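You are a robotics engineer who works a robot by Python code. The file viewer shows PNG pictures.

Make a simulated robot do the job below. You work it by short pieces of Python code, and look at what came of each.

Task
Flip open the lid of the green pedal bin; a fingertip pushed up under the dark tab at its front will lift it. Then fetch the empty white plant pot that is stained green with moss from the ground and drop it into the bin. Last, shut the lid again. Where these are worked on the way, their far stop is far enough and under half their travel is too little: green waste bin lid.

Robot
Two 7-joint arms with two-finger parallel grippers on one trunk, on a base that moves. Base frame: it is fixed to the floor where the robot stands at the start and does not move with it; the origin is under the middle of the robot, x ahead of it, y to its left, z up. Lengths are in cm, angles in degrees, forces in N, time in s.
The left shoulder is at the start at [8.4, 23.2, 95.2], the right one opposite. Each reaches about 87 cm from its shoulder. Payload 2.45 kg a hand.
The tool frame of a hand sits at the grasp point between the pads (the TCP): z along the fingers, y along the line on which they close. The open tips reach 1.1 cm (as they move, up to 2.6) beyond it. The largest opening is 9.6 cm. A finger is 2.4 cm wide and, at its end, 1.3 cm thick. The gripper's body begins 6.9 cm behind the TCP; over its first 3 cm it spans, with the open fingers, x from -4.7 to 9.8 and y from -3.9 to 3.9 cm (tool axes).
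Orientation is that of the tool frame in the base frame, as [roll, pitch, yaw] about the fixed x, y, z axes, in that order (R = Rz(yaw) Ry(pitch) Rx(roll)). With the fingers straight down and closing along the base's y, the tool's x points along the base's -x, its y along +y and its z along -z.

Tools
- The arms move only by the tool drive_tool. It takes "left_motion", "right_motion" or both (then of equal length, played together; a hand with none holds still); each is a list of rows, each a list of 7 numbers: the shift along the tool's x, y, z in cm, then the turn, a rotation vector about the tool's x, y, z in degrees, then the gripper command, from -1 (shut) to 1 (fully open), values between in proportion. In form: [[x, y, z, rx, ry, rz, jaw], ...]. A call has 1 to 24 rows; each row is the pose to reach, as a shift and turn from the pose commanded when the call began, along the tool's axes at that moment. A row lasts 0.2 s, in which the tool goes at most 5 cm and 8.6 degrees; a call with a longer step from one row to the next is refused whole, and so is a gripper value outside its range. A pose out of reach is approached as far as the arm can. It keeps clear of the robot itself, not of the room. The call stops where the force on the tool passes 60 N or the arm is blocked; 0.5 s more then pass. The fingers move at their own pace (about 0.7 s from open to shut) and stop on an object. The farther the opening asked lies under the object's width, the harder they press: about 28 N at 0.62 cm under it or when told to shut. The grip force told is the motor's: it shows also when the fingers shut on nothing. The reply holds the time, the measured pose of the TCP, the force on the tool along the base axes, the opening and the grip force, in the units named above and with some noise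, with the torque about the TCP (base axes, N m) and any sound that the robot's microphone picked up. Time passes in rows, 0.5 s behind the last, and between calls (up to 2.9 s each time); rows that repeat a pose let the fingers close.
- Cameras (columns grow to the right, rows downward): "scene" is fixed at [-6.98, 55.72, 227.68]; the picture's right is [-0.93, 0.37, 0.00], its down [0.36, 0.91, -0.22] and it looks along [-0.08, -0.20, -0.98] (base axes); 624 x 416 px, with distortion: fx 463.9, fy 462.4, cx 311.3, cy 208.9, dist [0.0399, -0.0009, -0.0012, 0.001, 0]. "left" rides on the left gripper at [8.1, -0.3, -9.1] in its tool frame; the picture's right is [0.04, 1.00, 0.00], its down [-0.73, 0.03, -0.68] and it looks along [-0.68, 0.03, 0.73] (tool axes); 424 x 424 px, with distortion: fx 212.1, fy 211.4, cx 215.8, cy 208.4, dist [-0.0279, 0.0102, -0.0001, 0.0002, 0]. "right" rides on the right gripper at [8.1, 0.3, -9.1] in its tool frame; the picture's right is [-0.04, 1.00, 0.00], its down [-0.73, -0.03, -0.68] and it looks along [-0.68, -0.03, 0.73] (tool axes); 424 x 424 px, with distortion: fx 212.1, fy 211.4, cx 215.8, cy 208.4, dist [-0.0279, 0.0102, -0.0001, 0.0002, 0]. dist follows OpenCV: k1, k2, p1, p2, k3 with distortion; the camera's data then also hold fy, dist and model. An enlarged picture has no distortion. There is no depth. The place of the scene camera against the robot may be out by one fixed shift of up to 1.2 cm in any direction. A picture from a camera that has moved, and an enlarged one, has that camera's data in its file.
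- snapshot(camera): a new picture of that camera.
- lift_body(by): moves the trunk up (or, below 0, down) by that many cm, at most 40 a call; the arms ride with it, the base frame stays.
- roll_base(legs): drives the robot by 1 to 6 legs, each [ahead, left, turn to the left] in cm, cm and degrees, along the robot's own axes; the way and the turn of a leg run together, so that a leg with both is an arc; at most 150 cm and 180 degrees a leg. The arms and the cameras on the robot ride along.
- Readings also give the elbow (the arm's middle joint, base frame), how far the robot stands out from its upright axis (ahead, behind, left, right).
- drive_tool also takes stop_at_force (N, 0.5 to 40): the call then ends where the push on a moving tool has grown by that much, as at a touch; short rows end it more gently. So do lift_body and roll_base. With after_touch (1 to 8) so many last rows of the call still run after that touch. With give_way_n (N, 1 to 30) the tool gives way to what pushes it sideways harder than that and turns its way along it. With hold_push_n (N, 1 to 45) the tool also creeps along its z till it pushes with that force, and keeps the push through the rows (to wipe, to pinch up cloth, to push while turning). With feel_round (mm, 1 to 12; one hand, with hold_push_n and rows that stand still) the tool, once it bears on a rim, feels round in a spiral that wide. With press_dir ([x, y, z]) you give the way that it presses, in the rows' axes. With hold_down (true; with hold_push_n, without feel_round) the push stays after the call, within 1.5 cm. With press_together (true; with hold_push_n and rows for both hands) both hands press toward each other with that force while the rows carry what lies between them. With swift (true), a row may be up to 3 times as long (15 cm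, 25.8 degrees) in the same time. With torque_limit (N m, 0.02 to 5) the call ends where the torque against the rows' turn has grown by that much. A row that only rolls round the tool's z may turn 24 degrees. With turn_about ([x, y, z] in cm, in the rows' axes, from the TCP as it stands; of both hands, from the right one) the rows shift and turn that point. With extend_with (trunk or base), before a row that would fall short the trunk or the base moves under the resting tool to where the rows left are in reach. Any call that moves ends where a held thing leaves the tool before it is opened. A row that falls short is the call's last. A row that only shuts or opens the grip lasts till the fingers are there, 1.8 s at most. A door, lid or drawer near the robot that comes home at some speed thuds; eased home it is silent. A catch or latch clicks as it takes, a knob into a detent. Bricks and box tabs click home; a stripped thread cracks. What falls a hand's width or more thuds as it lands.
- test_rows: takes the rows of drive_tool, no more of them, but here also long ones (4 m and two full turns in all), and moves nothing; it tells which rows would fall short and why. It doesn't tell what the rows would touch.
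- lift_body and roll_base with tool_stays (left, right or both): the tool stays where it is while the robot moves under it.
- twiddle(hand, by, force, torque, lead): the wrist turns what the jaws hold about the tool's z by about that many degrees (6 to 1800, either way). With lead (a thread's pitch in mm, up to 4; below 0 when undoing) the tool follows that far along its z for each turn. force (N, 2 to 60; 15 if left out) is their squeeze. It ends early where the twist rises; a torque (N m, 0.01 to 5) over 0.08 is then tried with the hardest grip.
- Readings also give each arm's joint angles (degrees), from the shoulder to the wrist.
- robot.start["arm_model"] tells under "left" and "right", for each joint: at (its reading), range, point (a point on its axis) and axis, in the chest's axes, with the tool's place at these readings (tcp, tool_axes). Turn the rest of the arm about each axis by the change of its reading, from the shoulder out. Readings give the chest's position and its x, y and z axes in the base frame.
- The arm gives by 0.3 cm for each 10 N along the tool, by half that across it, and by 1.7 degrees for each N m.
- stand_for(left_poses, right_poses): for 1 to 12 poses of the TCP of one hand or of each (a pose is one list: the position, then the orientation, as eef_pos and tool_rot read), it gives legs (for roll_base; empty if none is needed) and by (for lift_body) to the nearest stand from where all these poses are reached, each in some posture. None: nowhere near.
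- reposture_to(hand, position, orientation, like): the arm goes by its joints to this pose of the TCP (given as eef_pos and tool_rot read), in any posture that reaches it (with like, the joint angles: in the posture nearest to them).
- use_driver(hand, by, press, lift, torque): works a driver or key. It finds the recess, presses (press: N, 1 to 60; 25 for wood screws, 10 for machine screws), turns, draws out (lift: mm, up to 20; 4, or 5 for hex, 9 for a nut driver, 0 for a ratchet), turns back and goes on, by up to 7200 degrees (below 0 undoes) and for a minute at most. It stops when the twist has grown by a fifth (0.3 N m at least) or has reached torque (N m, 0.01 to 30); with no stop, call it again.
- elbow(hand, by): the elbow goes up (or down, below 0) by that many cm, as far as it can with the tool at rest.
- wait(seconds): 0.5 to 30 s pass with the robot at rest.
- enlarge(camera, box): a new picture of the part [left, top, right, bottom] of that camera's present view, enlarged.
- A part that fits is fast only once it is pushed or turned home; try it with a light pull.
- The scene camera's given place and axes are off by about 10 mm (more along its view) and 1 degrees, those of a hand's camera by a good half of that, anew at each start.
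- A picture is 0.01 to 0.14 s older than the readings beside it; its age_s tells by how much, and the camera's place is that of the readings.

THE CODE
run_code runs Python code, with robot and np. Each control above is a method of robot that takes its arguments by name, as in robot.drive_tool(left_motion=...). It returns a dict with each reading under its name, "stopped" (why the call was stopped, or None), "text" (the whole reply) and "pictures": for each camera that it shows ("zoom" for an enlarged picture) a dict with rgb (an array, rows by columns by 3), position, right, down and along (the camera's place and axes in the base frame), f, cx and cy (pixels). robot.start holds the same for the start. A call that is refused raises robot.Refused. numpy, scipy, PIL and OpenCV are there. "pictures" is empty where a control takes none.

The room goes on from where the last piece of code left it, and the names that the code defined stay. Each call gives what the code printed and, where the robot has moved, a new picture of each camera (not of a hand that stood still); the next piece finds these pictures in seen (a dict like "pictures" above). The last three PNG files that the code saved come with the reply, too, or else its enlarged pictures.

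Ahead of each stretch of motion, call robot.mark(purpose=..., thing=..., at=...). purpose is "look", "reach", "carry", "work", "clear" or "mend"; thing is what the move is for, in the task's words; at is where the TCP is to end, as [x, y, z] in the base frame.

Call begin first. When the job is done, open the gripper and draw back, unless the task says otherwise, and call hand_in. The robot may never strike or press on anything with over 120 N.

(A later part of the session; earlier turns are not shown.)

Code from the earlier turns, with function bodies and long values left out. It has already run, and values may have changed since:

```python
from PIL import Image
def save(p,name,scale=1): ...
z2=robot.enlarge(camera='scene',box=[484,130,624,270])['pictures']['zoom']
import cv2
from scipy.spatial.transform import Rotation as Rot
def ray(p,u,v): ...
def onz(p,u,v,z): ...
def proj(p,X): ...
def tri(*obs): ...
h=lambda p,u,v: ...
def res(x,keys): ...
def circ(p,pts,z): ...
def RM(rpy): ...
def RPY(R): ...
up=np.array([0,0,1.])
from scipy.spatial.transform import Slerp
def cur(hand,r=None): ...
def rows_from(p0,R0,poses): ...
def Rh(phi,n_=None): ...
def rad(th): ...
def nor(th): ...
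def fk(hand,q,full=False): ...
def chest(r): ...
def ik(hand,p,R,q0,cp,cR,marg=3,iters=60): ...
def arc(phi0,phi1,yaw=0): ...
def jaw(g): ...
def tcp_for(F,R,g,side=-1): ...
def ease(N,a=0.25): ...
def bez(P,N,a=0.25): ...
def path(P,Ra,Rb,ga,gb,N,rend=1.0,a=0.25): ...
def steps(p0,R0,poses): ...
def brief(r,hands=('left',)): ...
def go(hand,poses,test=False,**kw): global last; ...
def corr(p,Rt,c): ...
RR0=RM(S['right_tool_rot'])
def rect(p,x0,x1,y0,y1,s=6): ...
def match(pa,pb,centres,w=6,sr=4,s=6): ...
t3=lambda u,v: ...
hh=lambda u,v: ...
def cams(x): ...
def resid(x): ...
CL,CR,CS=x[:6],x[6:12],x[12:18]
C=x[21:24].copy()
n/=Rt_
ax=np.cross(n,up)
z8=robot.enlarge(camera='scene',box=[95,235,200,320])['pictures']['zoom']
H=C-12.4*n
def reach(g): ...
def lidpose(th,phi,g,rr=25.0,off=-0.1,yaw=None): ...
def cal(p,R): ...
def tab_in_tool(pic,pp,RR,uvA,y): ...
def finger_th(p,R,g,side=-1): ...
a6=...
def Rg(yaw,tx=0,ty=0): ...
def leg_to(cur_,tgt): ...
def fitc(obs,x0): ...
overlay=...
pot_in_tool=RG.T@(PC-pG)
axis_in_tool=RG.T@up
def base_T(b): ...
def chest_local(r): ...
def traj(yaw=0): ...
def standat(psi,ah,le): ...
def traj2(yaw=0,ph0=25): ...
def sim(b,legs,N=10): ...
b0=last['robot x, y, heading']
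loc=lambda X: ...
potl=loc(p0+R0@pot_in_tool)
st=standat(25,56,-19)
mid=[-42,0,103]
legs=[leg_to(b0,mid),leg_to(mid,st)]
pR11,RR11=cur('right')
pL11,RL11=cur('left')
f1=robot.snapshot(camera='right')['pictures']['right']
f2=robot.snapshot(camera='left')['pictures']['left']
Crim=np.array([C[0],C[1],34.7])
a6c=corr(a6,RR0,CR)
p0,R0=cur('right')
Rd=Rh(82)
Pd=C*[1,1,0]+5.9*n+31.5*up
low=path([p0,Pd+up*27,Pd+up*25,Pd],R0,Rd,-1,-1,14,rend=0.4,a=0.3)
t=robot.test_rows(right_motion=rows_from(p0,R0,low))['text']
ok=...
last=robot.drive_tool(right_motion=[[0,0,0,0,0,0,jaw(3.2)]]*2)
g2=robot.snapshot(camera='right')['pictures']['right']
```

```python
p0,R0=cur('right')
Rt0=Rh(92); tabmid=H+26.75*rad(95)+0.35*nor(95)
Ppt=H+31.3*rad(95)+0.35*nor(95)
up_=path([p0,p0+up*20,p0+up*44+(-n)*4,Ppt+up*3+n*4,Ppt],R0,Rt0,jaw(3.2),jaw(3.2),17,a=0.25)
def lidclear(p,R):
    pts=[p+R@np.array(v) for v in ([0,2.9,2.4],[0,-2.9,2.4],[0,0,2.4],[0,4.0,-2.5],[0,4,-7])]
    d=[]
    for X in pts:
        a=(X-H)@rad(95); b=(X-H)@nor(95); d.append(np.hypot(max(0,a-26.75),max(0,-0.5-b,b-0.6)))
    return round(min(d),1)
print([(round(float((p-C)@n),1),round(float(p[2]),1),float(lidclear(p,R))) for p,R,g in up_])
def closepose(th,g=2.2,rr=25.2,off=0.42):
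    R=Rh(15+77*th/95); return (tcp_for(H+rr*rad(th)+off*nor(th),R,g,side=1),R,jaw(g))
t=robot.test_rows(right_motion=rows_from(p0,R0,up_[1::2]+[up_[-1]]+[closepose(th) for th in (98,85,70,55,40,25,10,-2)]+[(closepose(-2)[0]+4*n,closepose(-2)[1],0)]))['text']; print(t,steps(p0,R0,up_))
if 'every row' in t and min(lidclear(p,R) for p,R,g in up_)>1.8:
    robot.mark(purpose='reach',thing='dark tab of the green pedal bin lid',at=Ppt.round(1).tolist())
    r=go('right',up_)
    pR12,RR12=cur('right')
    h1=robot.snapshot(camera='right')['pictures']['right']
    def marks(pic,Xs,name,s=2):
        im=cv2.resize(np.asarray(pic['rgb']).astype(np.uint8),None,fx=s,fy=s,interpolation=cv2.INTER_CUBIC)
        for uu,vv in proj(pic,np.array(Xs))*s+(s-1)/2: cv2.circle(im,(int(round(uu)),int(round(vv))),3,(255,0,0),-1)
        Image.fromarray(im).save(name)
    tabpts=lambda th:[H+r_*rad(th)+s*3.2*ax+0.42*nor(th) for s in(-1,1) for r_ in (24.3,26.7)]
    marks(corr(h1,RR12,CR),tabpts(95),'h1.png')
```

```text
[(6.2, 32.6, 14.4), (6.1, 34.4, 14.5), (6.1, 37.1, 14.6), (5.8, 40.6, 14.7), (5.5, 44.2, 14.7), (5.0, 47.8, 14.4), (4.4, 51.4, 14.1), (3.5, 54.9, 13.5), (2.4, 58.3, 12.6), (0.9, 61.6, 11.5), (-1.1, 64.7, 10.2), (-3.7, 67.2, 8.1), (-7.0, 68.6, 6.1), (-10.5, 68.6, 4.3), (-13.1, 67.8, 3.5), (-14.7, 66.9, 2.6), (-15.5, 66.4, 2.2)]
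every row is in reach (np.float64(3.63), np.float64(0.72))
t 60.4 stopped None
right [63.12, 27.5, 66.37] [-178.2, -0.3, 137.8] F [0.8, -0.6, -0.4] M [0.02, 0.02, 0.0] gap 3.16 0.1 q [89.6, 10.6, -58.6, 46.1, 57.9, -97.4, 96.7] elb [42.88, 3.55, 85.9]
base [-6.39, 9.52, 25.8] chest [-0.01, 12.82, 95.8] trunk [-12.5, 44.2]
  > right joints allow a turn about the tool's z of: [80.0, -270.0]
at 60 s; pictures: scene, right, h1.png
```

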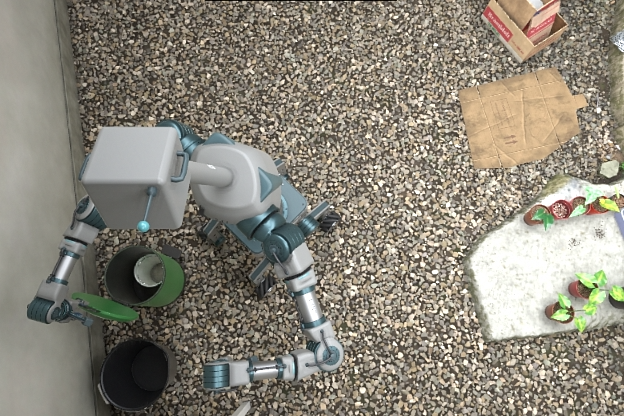

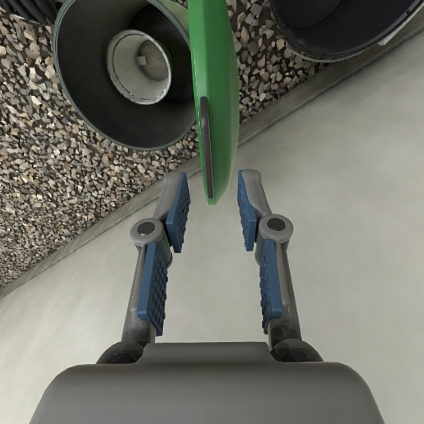

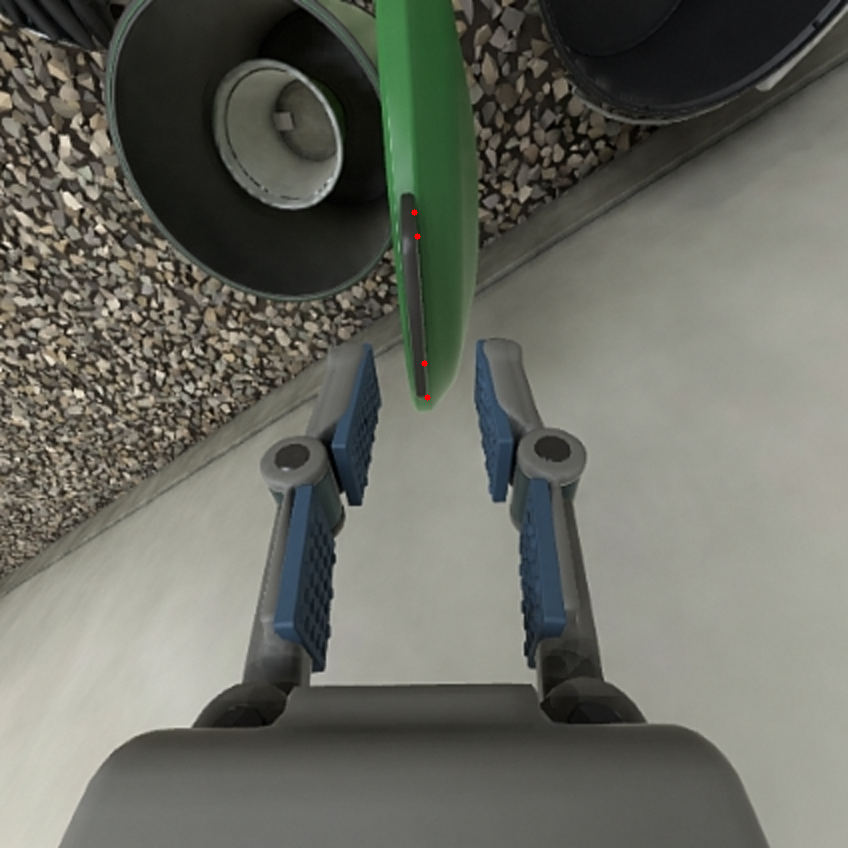

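```python
p0,R0=cur('right')
P1,R1,_=closepose(96.8)
dn=path([p0,P1],R0,R1,jaw(3.2),jaw(3.2),4,a=0.4)
dn=[(p,R,jaw(g)) for (p,R,_),g in zip(dn,(3.2,3.2,2.7,2.2))]
ths=96.8+(7-96.8)*ease(20,0.2)
cl=dn+[closepose(th) for th in ths]
t=robot.test_rows(right_motion=rows_from(p0,R0,cl))['text']; print(t,steps(p0,R0,cl))
if 'every row' in t:
    robot.mark(purpose='work',thing='lid of the green pedal bin',at=closepose(0)[0].round(1).tolist())
    r=go('right',cl)
    pR13,RR13=cur('right'); print(finger_th(pR13,RR13,2.2,1),finger_th(pR13,RR13,2.2,-1))
    h2=robot.snapshot(camera='right')['pictures']['right']
    marks(corr(h2,RR13,CR),tabpts(7),'h2.png')
    h3=robot.enlarge(camera='left',box=[0,90,160,250])['pictures']['zoom']; save(h3,'h3.png',2)
```

```text
every row is in reach (np.float64(2.49), np.float64(4.24))
t 65.6 stopped None
right [42.15, 4.9, 38.49] [110.8, 0.0, 137.7] F [-1.4, -0.1, -1.4] M [-0.06, 0.0, 0.04] gap 2.33 0.5 q [-6.3, 21.2, -8.7, 86.3, -37.2, 16.3, 138.8] elb [6.98, -22.97, 64.74]
base [-6.4, 9.51, 25.7] chest [-0.15, 12.75, 95.69] trunk [-12.5, 44.2]
  > right joints allow a turn about the tool's z of: [110.0, -330.0]
(np.float64(7.8), np.float64(25.36), np.float64(0.07)) (np.float64(3.1), np.float64(25.94), np.float64(0.07))
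at 66 s; pictures: scene, right, h2.png, h3.png
```

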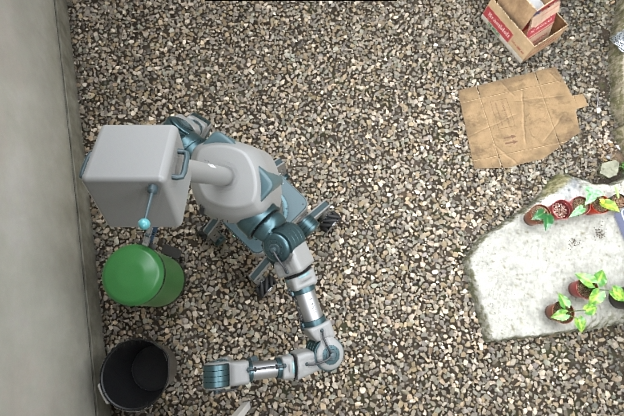

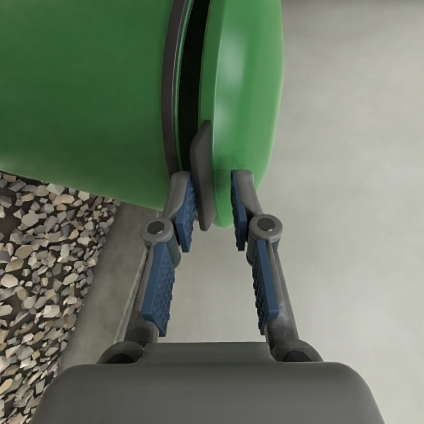

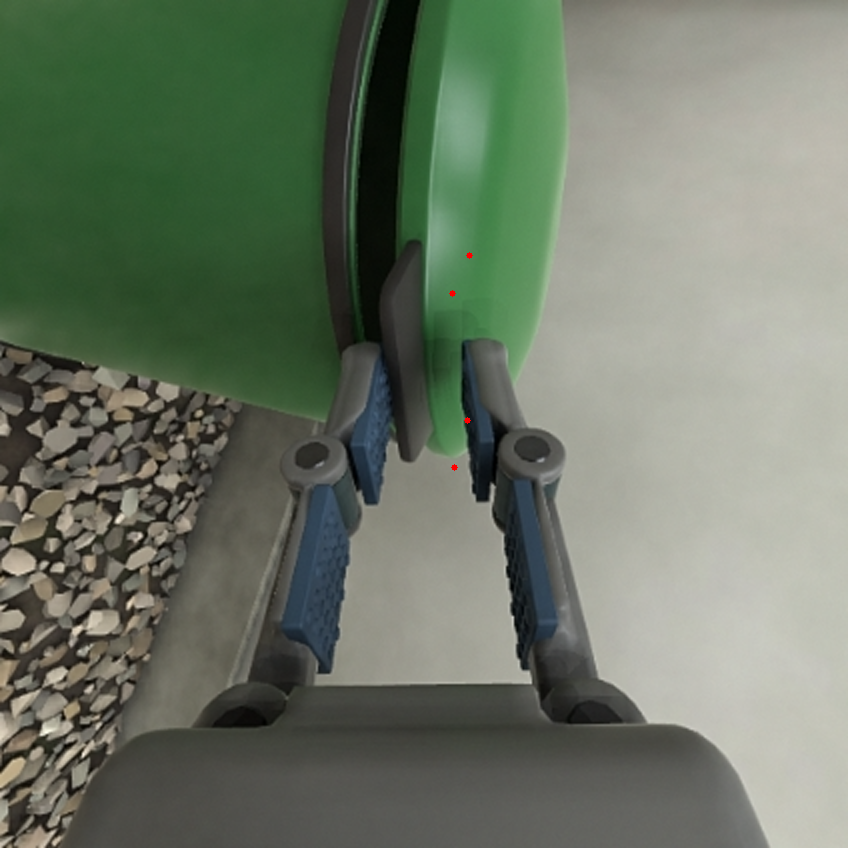

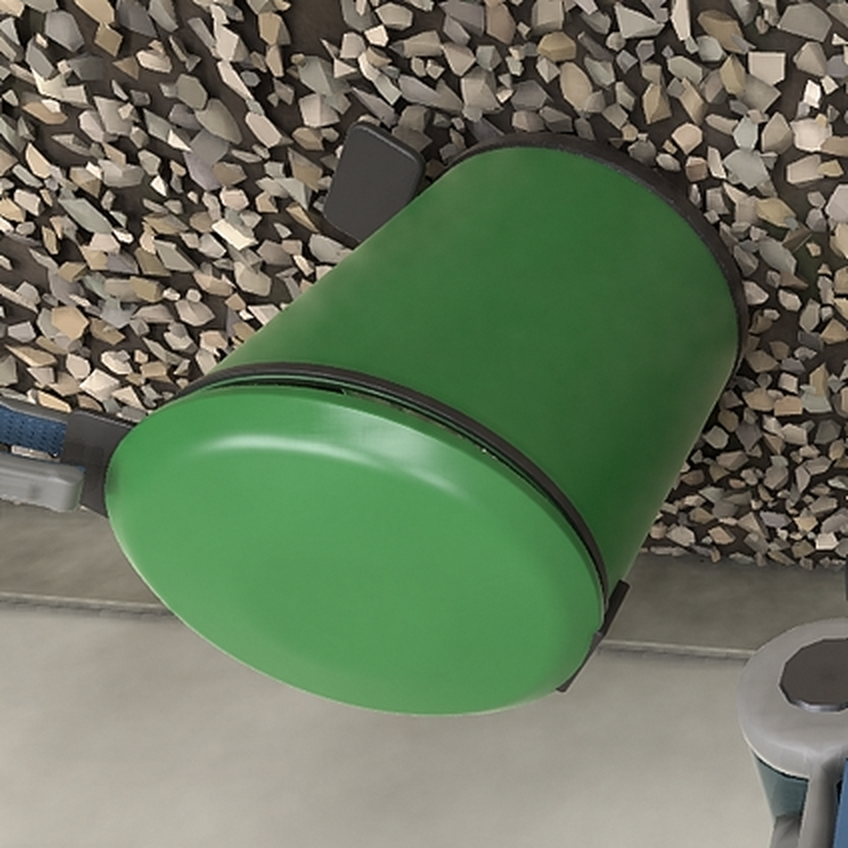

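```python
ths=7+(1.2-7)*ease(6,0.3)
fin=[closepose(th) for th in ths]
robot.mark(purpose='work',thing='lid of the green pedal bin',at=fin[-1][0].round(1).tolist())
r=go('right',fin,stop_at_force=6)
pR14,RR14=cur('right'); print(finger_th(pR14,RR14,2.2,1),finger_th(pR14,RR14,2.2,-1))
i1=robot.snapshot(camera='right')['pictures']['right']
marks(corr(i1,RR14,CR),tabpts(0),'i1.png')
i2=robot.enlarge(camera='right',box=[130,40,290,200])['pictures']['zoom']; save(i2,'i2.png',2)
```

```text
t 68.2 stopped None
right [42.33, 4.97, 35.86] [106.3, 0.2, 138.1] F [-0.3, 0.6, -0.6] M [-0.02, 0.0, 0.01] gap 2.24 0.0 q [-2.3, 14.5, -3.2, 73.9, -35.5, 29.4, 130.1] elb [7.13, -18.98, 63.21]
base [-6.4, 9.52, 25.8] chest [-0.16, 12.78, 95.69] trunk [-12.5, 44.2]
  > right joints allow a turn about the tool's z of: [100.0, -320.0]
  > heard: thud
(np.float64(2.4), np.float64(24.99), np.float64(0.01)) (np.float64(-2.4), np.float64(25.61), np.float64(-0.01))
at 68 s; pictures: scene, right, i1.png, i2.png
```

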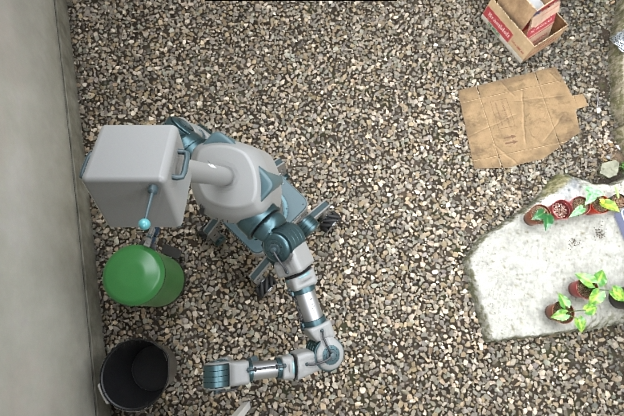

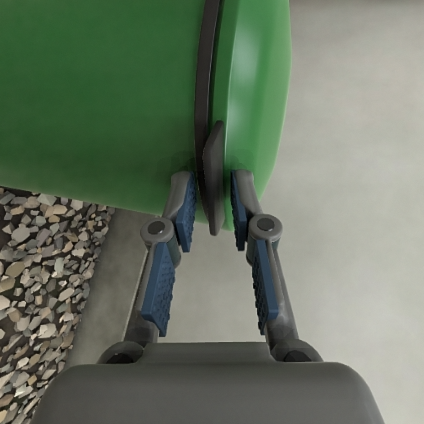

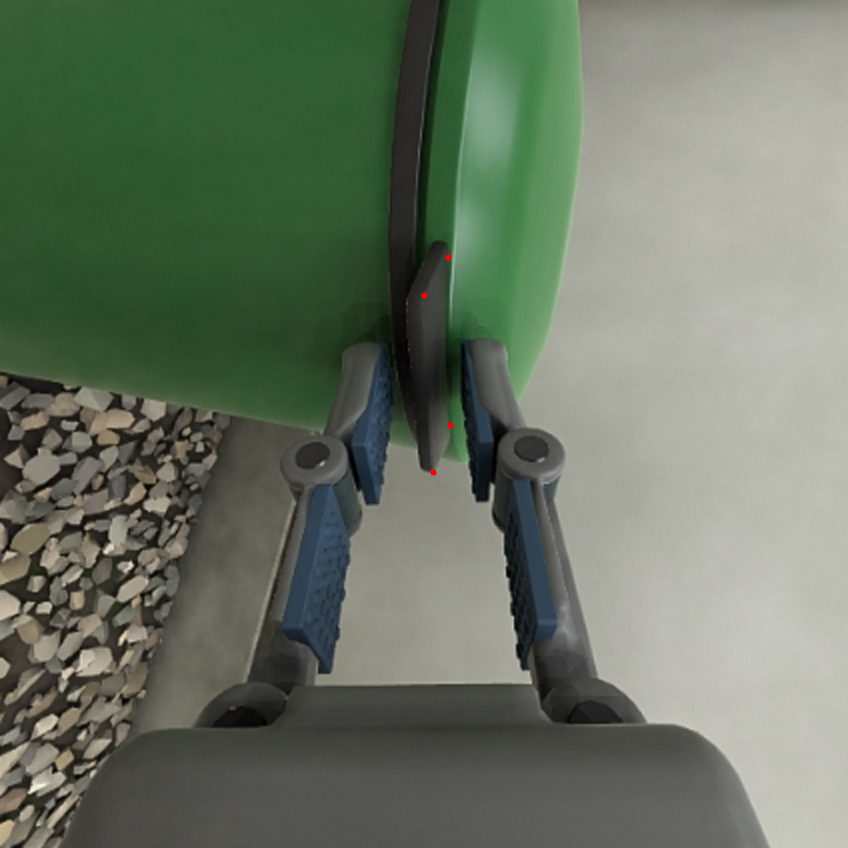

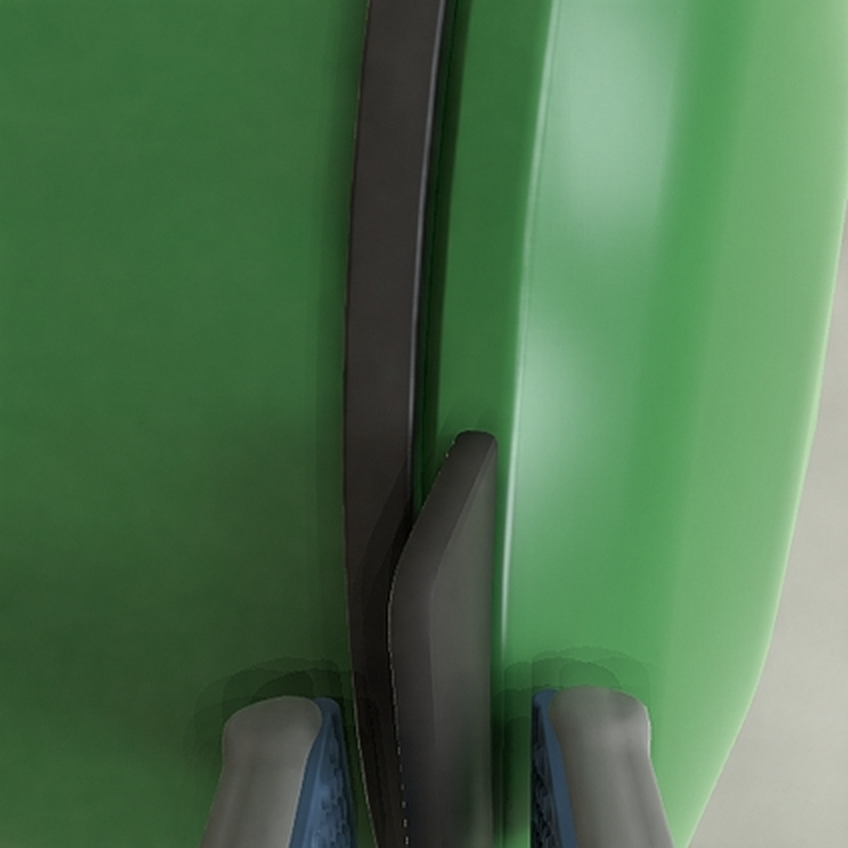

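```python
p0,R0=cur('right')
Pe=p0+8*n+20*up; Re=Rh(48)
X,s=bez([p0,p0+7*n,p0+8*n+4*up,Pe],12,0.35); sl=Slerp([0,1],Rot.from_matrix([R0,Re]))
out=[(X[i],sl(float(np.clip((i-2)/9,0,1))).as_matrix(),jaw(float(np.interp(i,[3,10],[2.2,9.6])))) for i in range(12)]
for p,R,g in out[:7]:
    gg=(g+1)*4.8; F=p+R@np.array([0,-gg/2,reach(gg)]); print('lower tip r',((F-C)@n).round(1),'z',F[2].round(1))
t=robot.test_rows(right_motion=rows_from(p0,R0,out))['text']; print(t,steps(p0,R0,out))
if 'every row' in t:
    robot.mark(purpose='clear',thing='lid of the green pedal bin',at=Pe.round(1).tolist())
    r=go('right',out)
    j1=robot.enlarge(camera='scene',box=[95,235,200,320])['pictures']['zoom']
    Image.fromarray(np.vstack([z8['rgb'],j1['rgb']]).astype(np.uint8)).save('j1.png')
    j2=robot.enlarge(camera='left',box=[0,90,160,250])['pictures']['zoom']; save(j2,'j2.png',2)
    j3=robot.enlarge(camera='scene',box=[484,130,624,270])['pictures']['zoom']
    Image.fromarray(np.vstack([z2['rgb'],j3['rgb']]).astype(np.uint8)).save('j3.png')
```

```text
lower tip r 13.9 z 34.1
lower tip r 15.3 z 34.3
lower tip r 17.2 z 34.9
lower tip r 19.2 z 36.6
lower tip r 20.7 z 38.5
lower tip r 21.7 z 40.7
lower tip r 22.6 z 43.0
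every row is in reach (np.float64(2.72), np.float64(3.52))
t 71.1 stopped None
right [36.91, -0.99, 55.7] [137.8, -0.1, 137.6] F [-0.8, -0.7, 0.8] M [0.02, -0.02, 0.06] gap 9.54 0.1 q [-24.5, 73.3, -12.2, 138.6, -1.9, -36.7, 147.9] elb [21.09, -38.97, 85.38]
base [-6.4, 9.52, 25.7] chest [-0.12, 12.7, 95.69] trunk [-12.5, 44.2]
  > right joints allow a turn about the tool's z of: [130.0, -340.0]
at 71 s; pictures: scene, right, j1.png, j2.png, j3.png
```

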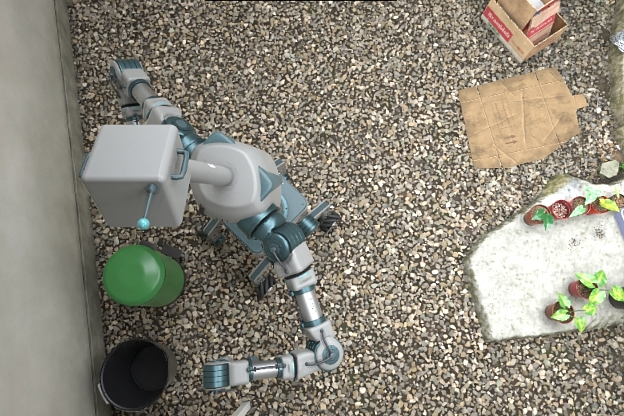

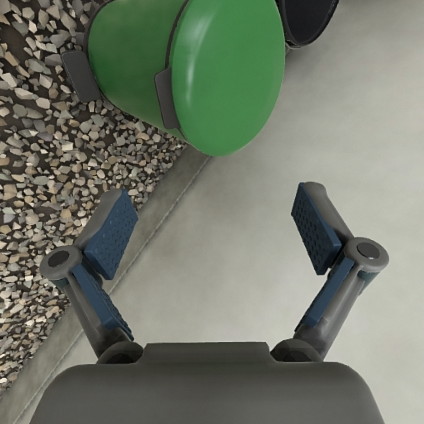

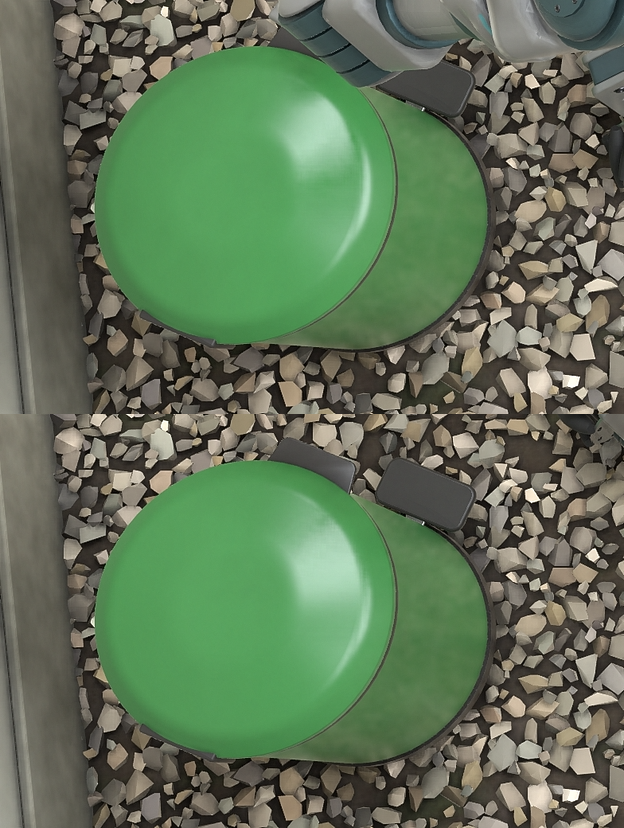

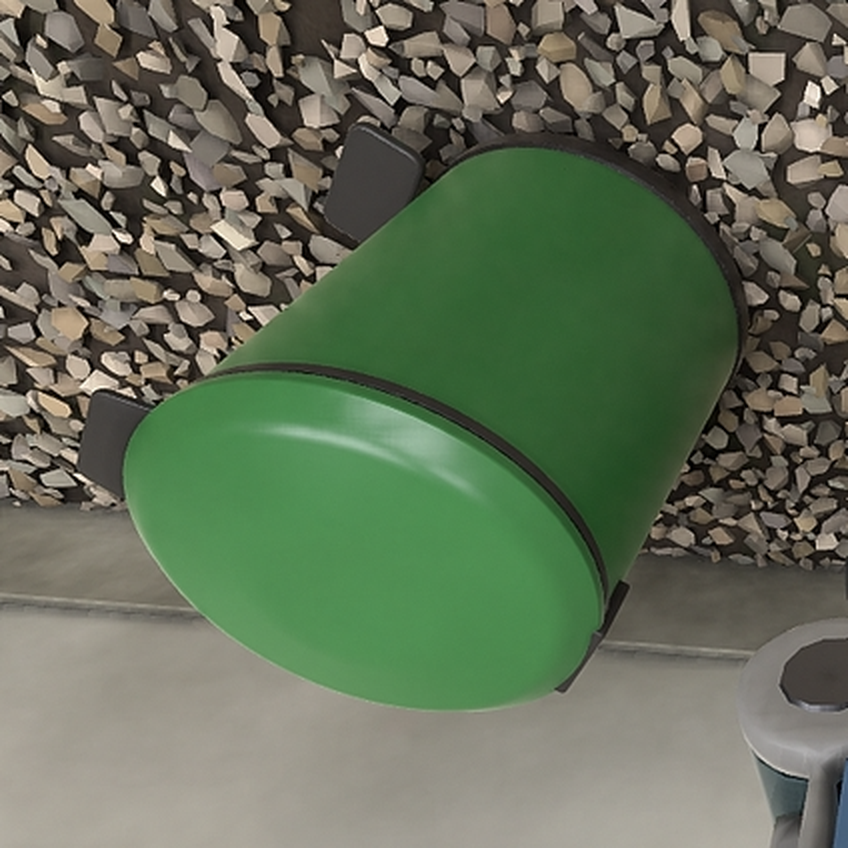

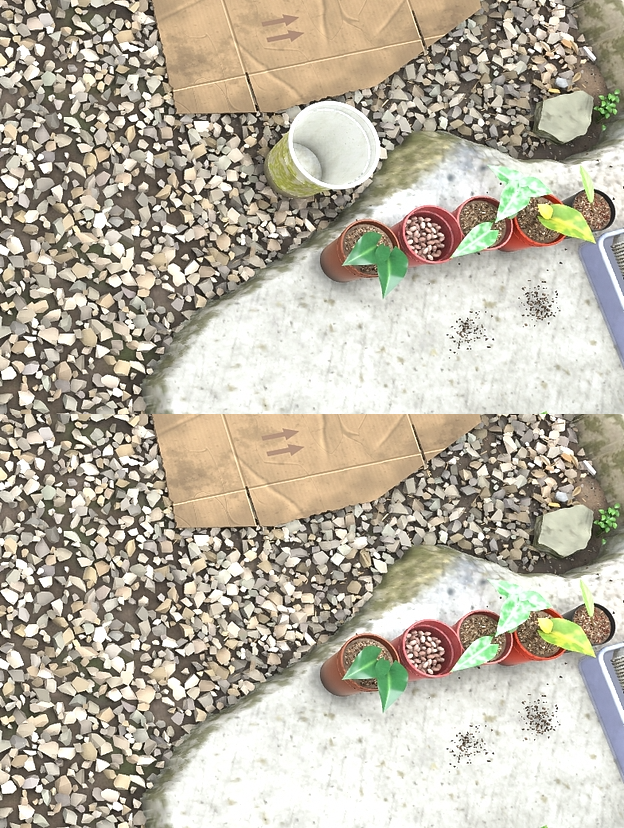

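```python
robot.mark(purpose='clear',thing='lid of the green pedal bin',at=list(last['left_eef_pos']))
last=robot.drive_tool(left_motion=[[0,0,0,0,0,0,1]]); brief(last,('left','right'))
```

```text
t 71.9 stopped None
left [20.32, 62.39, 76.72] [-179.9, 0.2, 175.6] F [-0.3, 0.8, 0.4] M [0.03, 0.0, 0.03] gap 9.59 0.2 q [67.2, 64.5, -35.4, 116.1, 81.7, -111.3, 11.8] elb [-9.29, 67.46, 86.18]
right [36.93, -0.97, 55.7] [137.7, -0.1, 137.8] F [0.3, 0.3, 1.0] M [0.0, 0.02, 0.02] gap 9.54 0.0 q [-24.5, 73.2, -12.2, 138.6, -2.0, -36.6, 147.9] elb [21.09, -38.97, 85.38]
base [-6.39, 9.52, 25.8] chest [-0.12, 12.7, 95.69] trunk [-12.5, 44.2]
  > left joints allow a turn about the tool's z of: [180.0, -160.0]
at 72 s; pictures: scene, left
```

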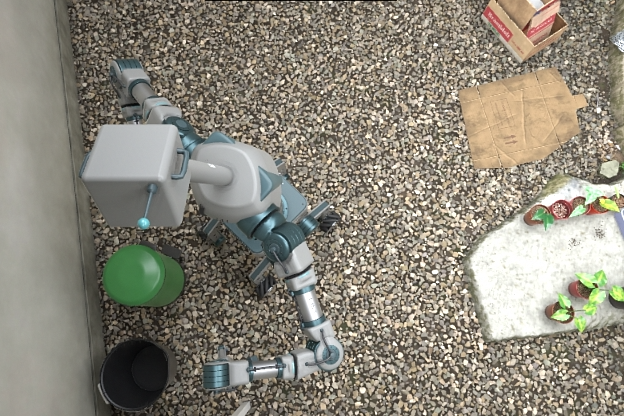

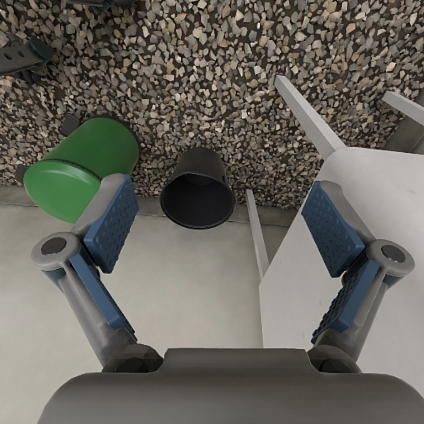

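Request:
hand_in()

```text
Handed in.
```

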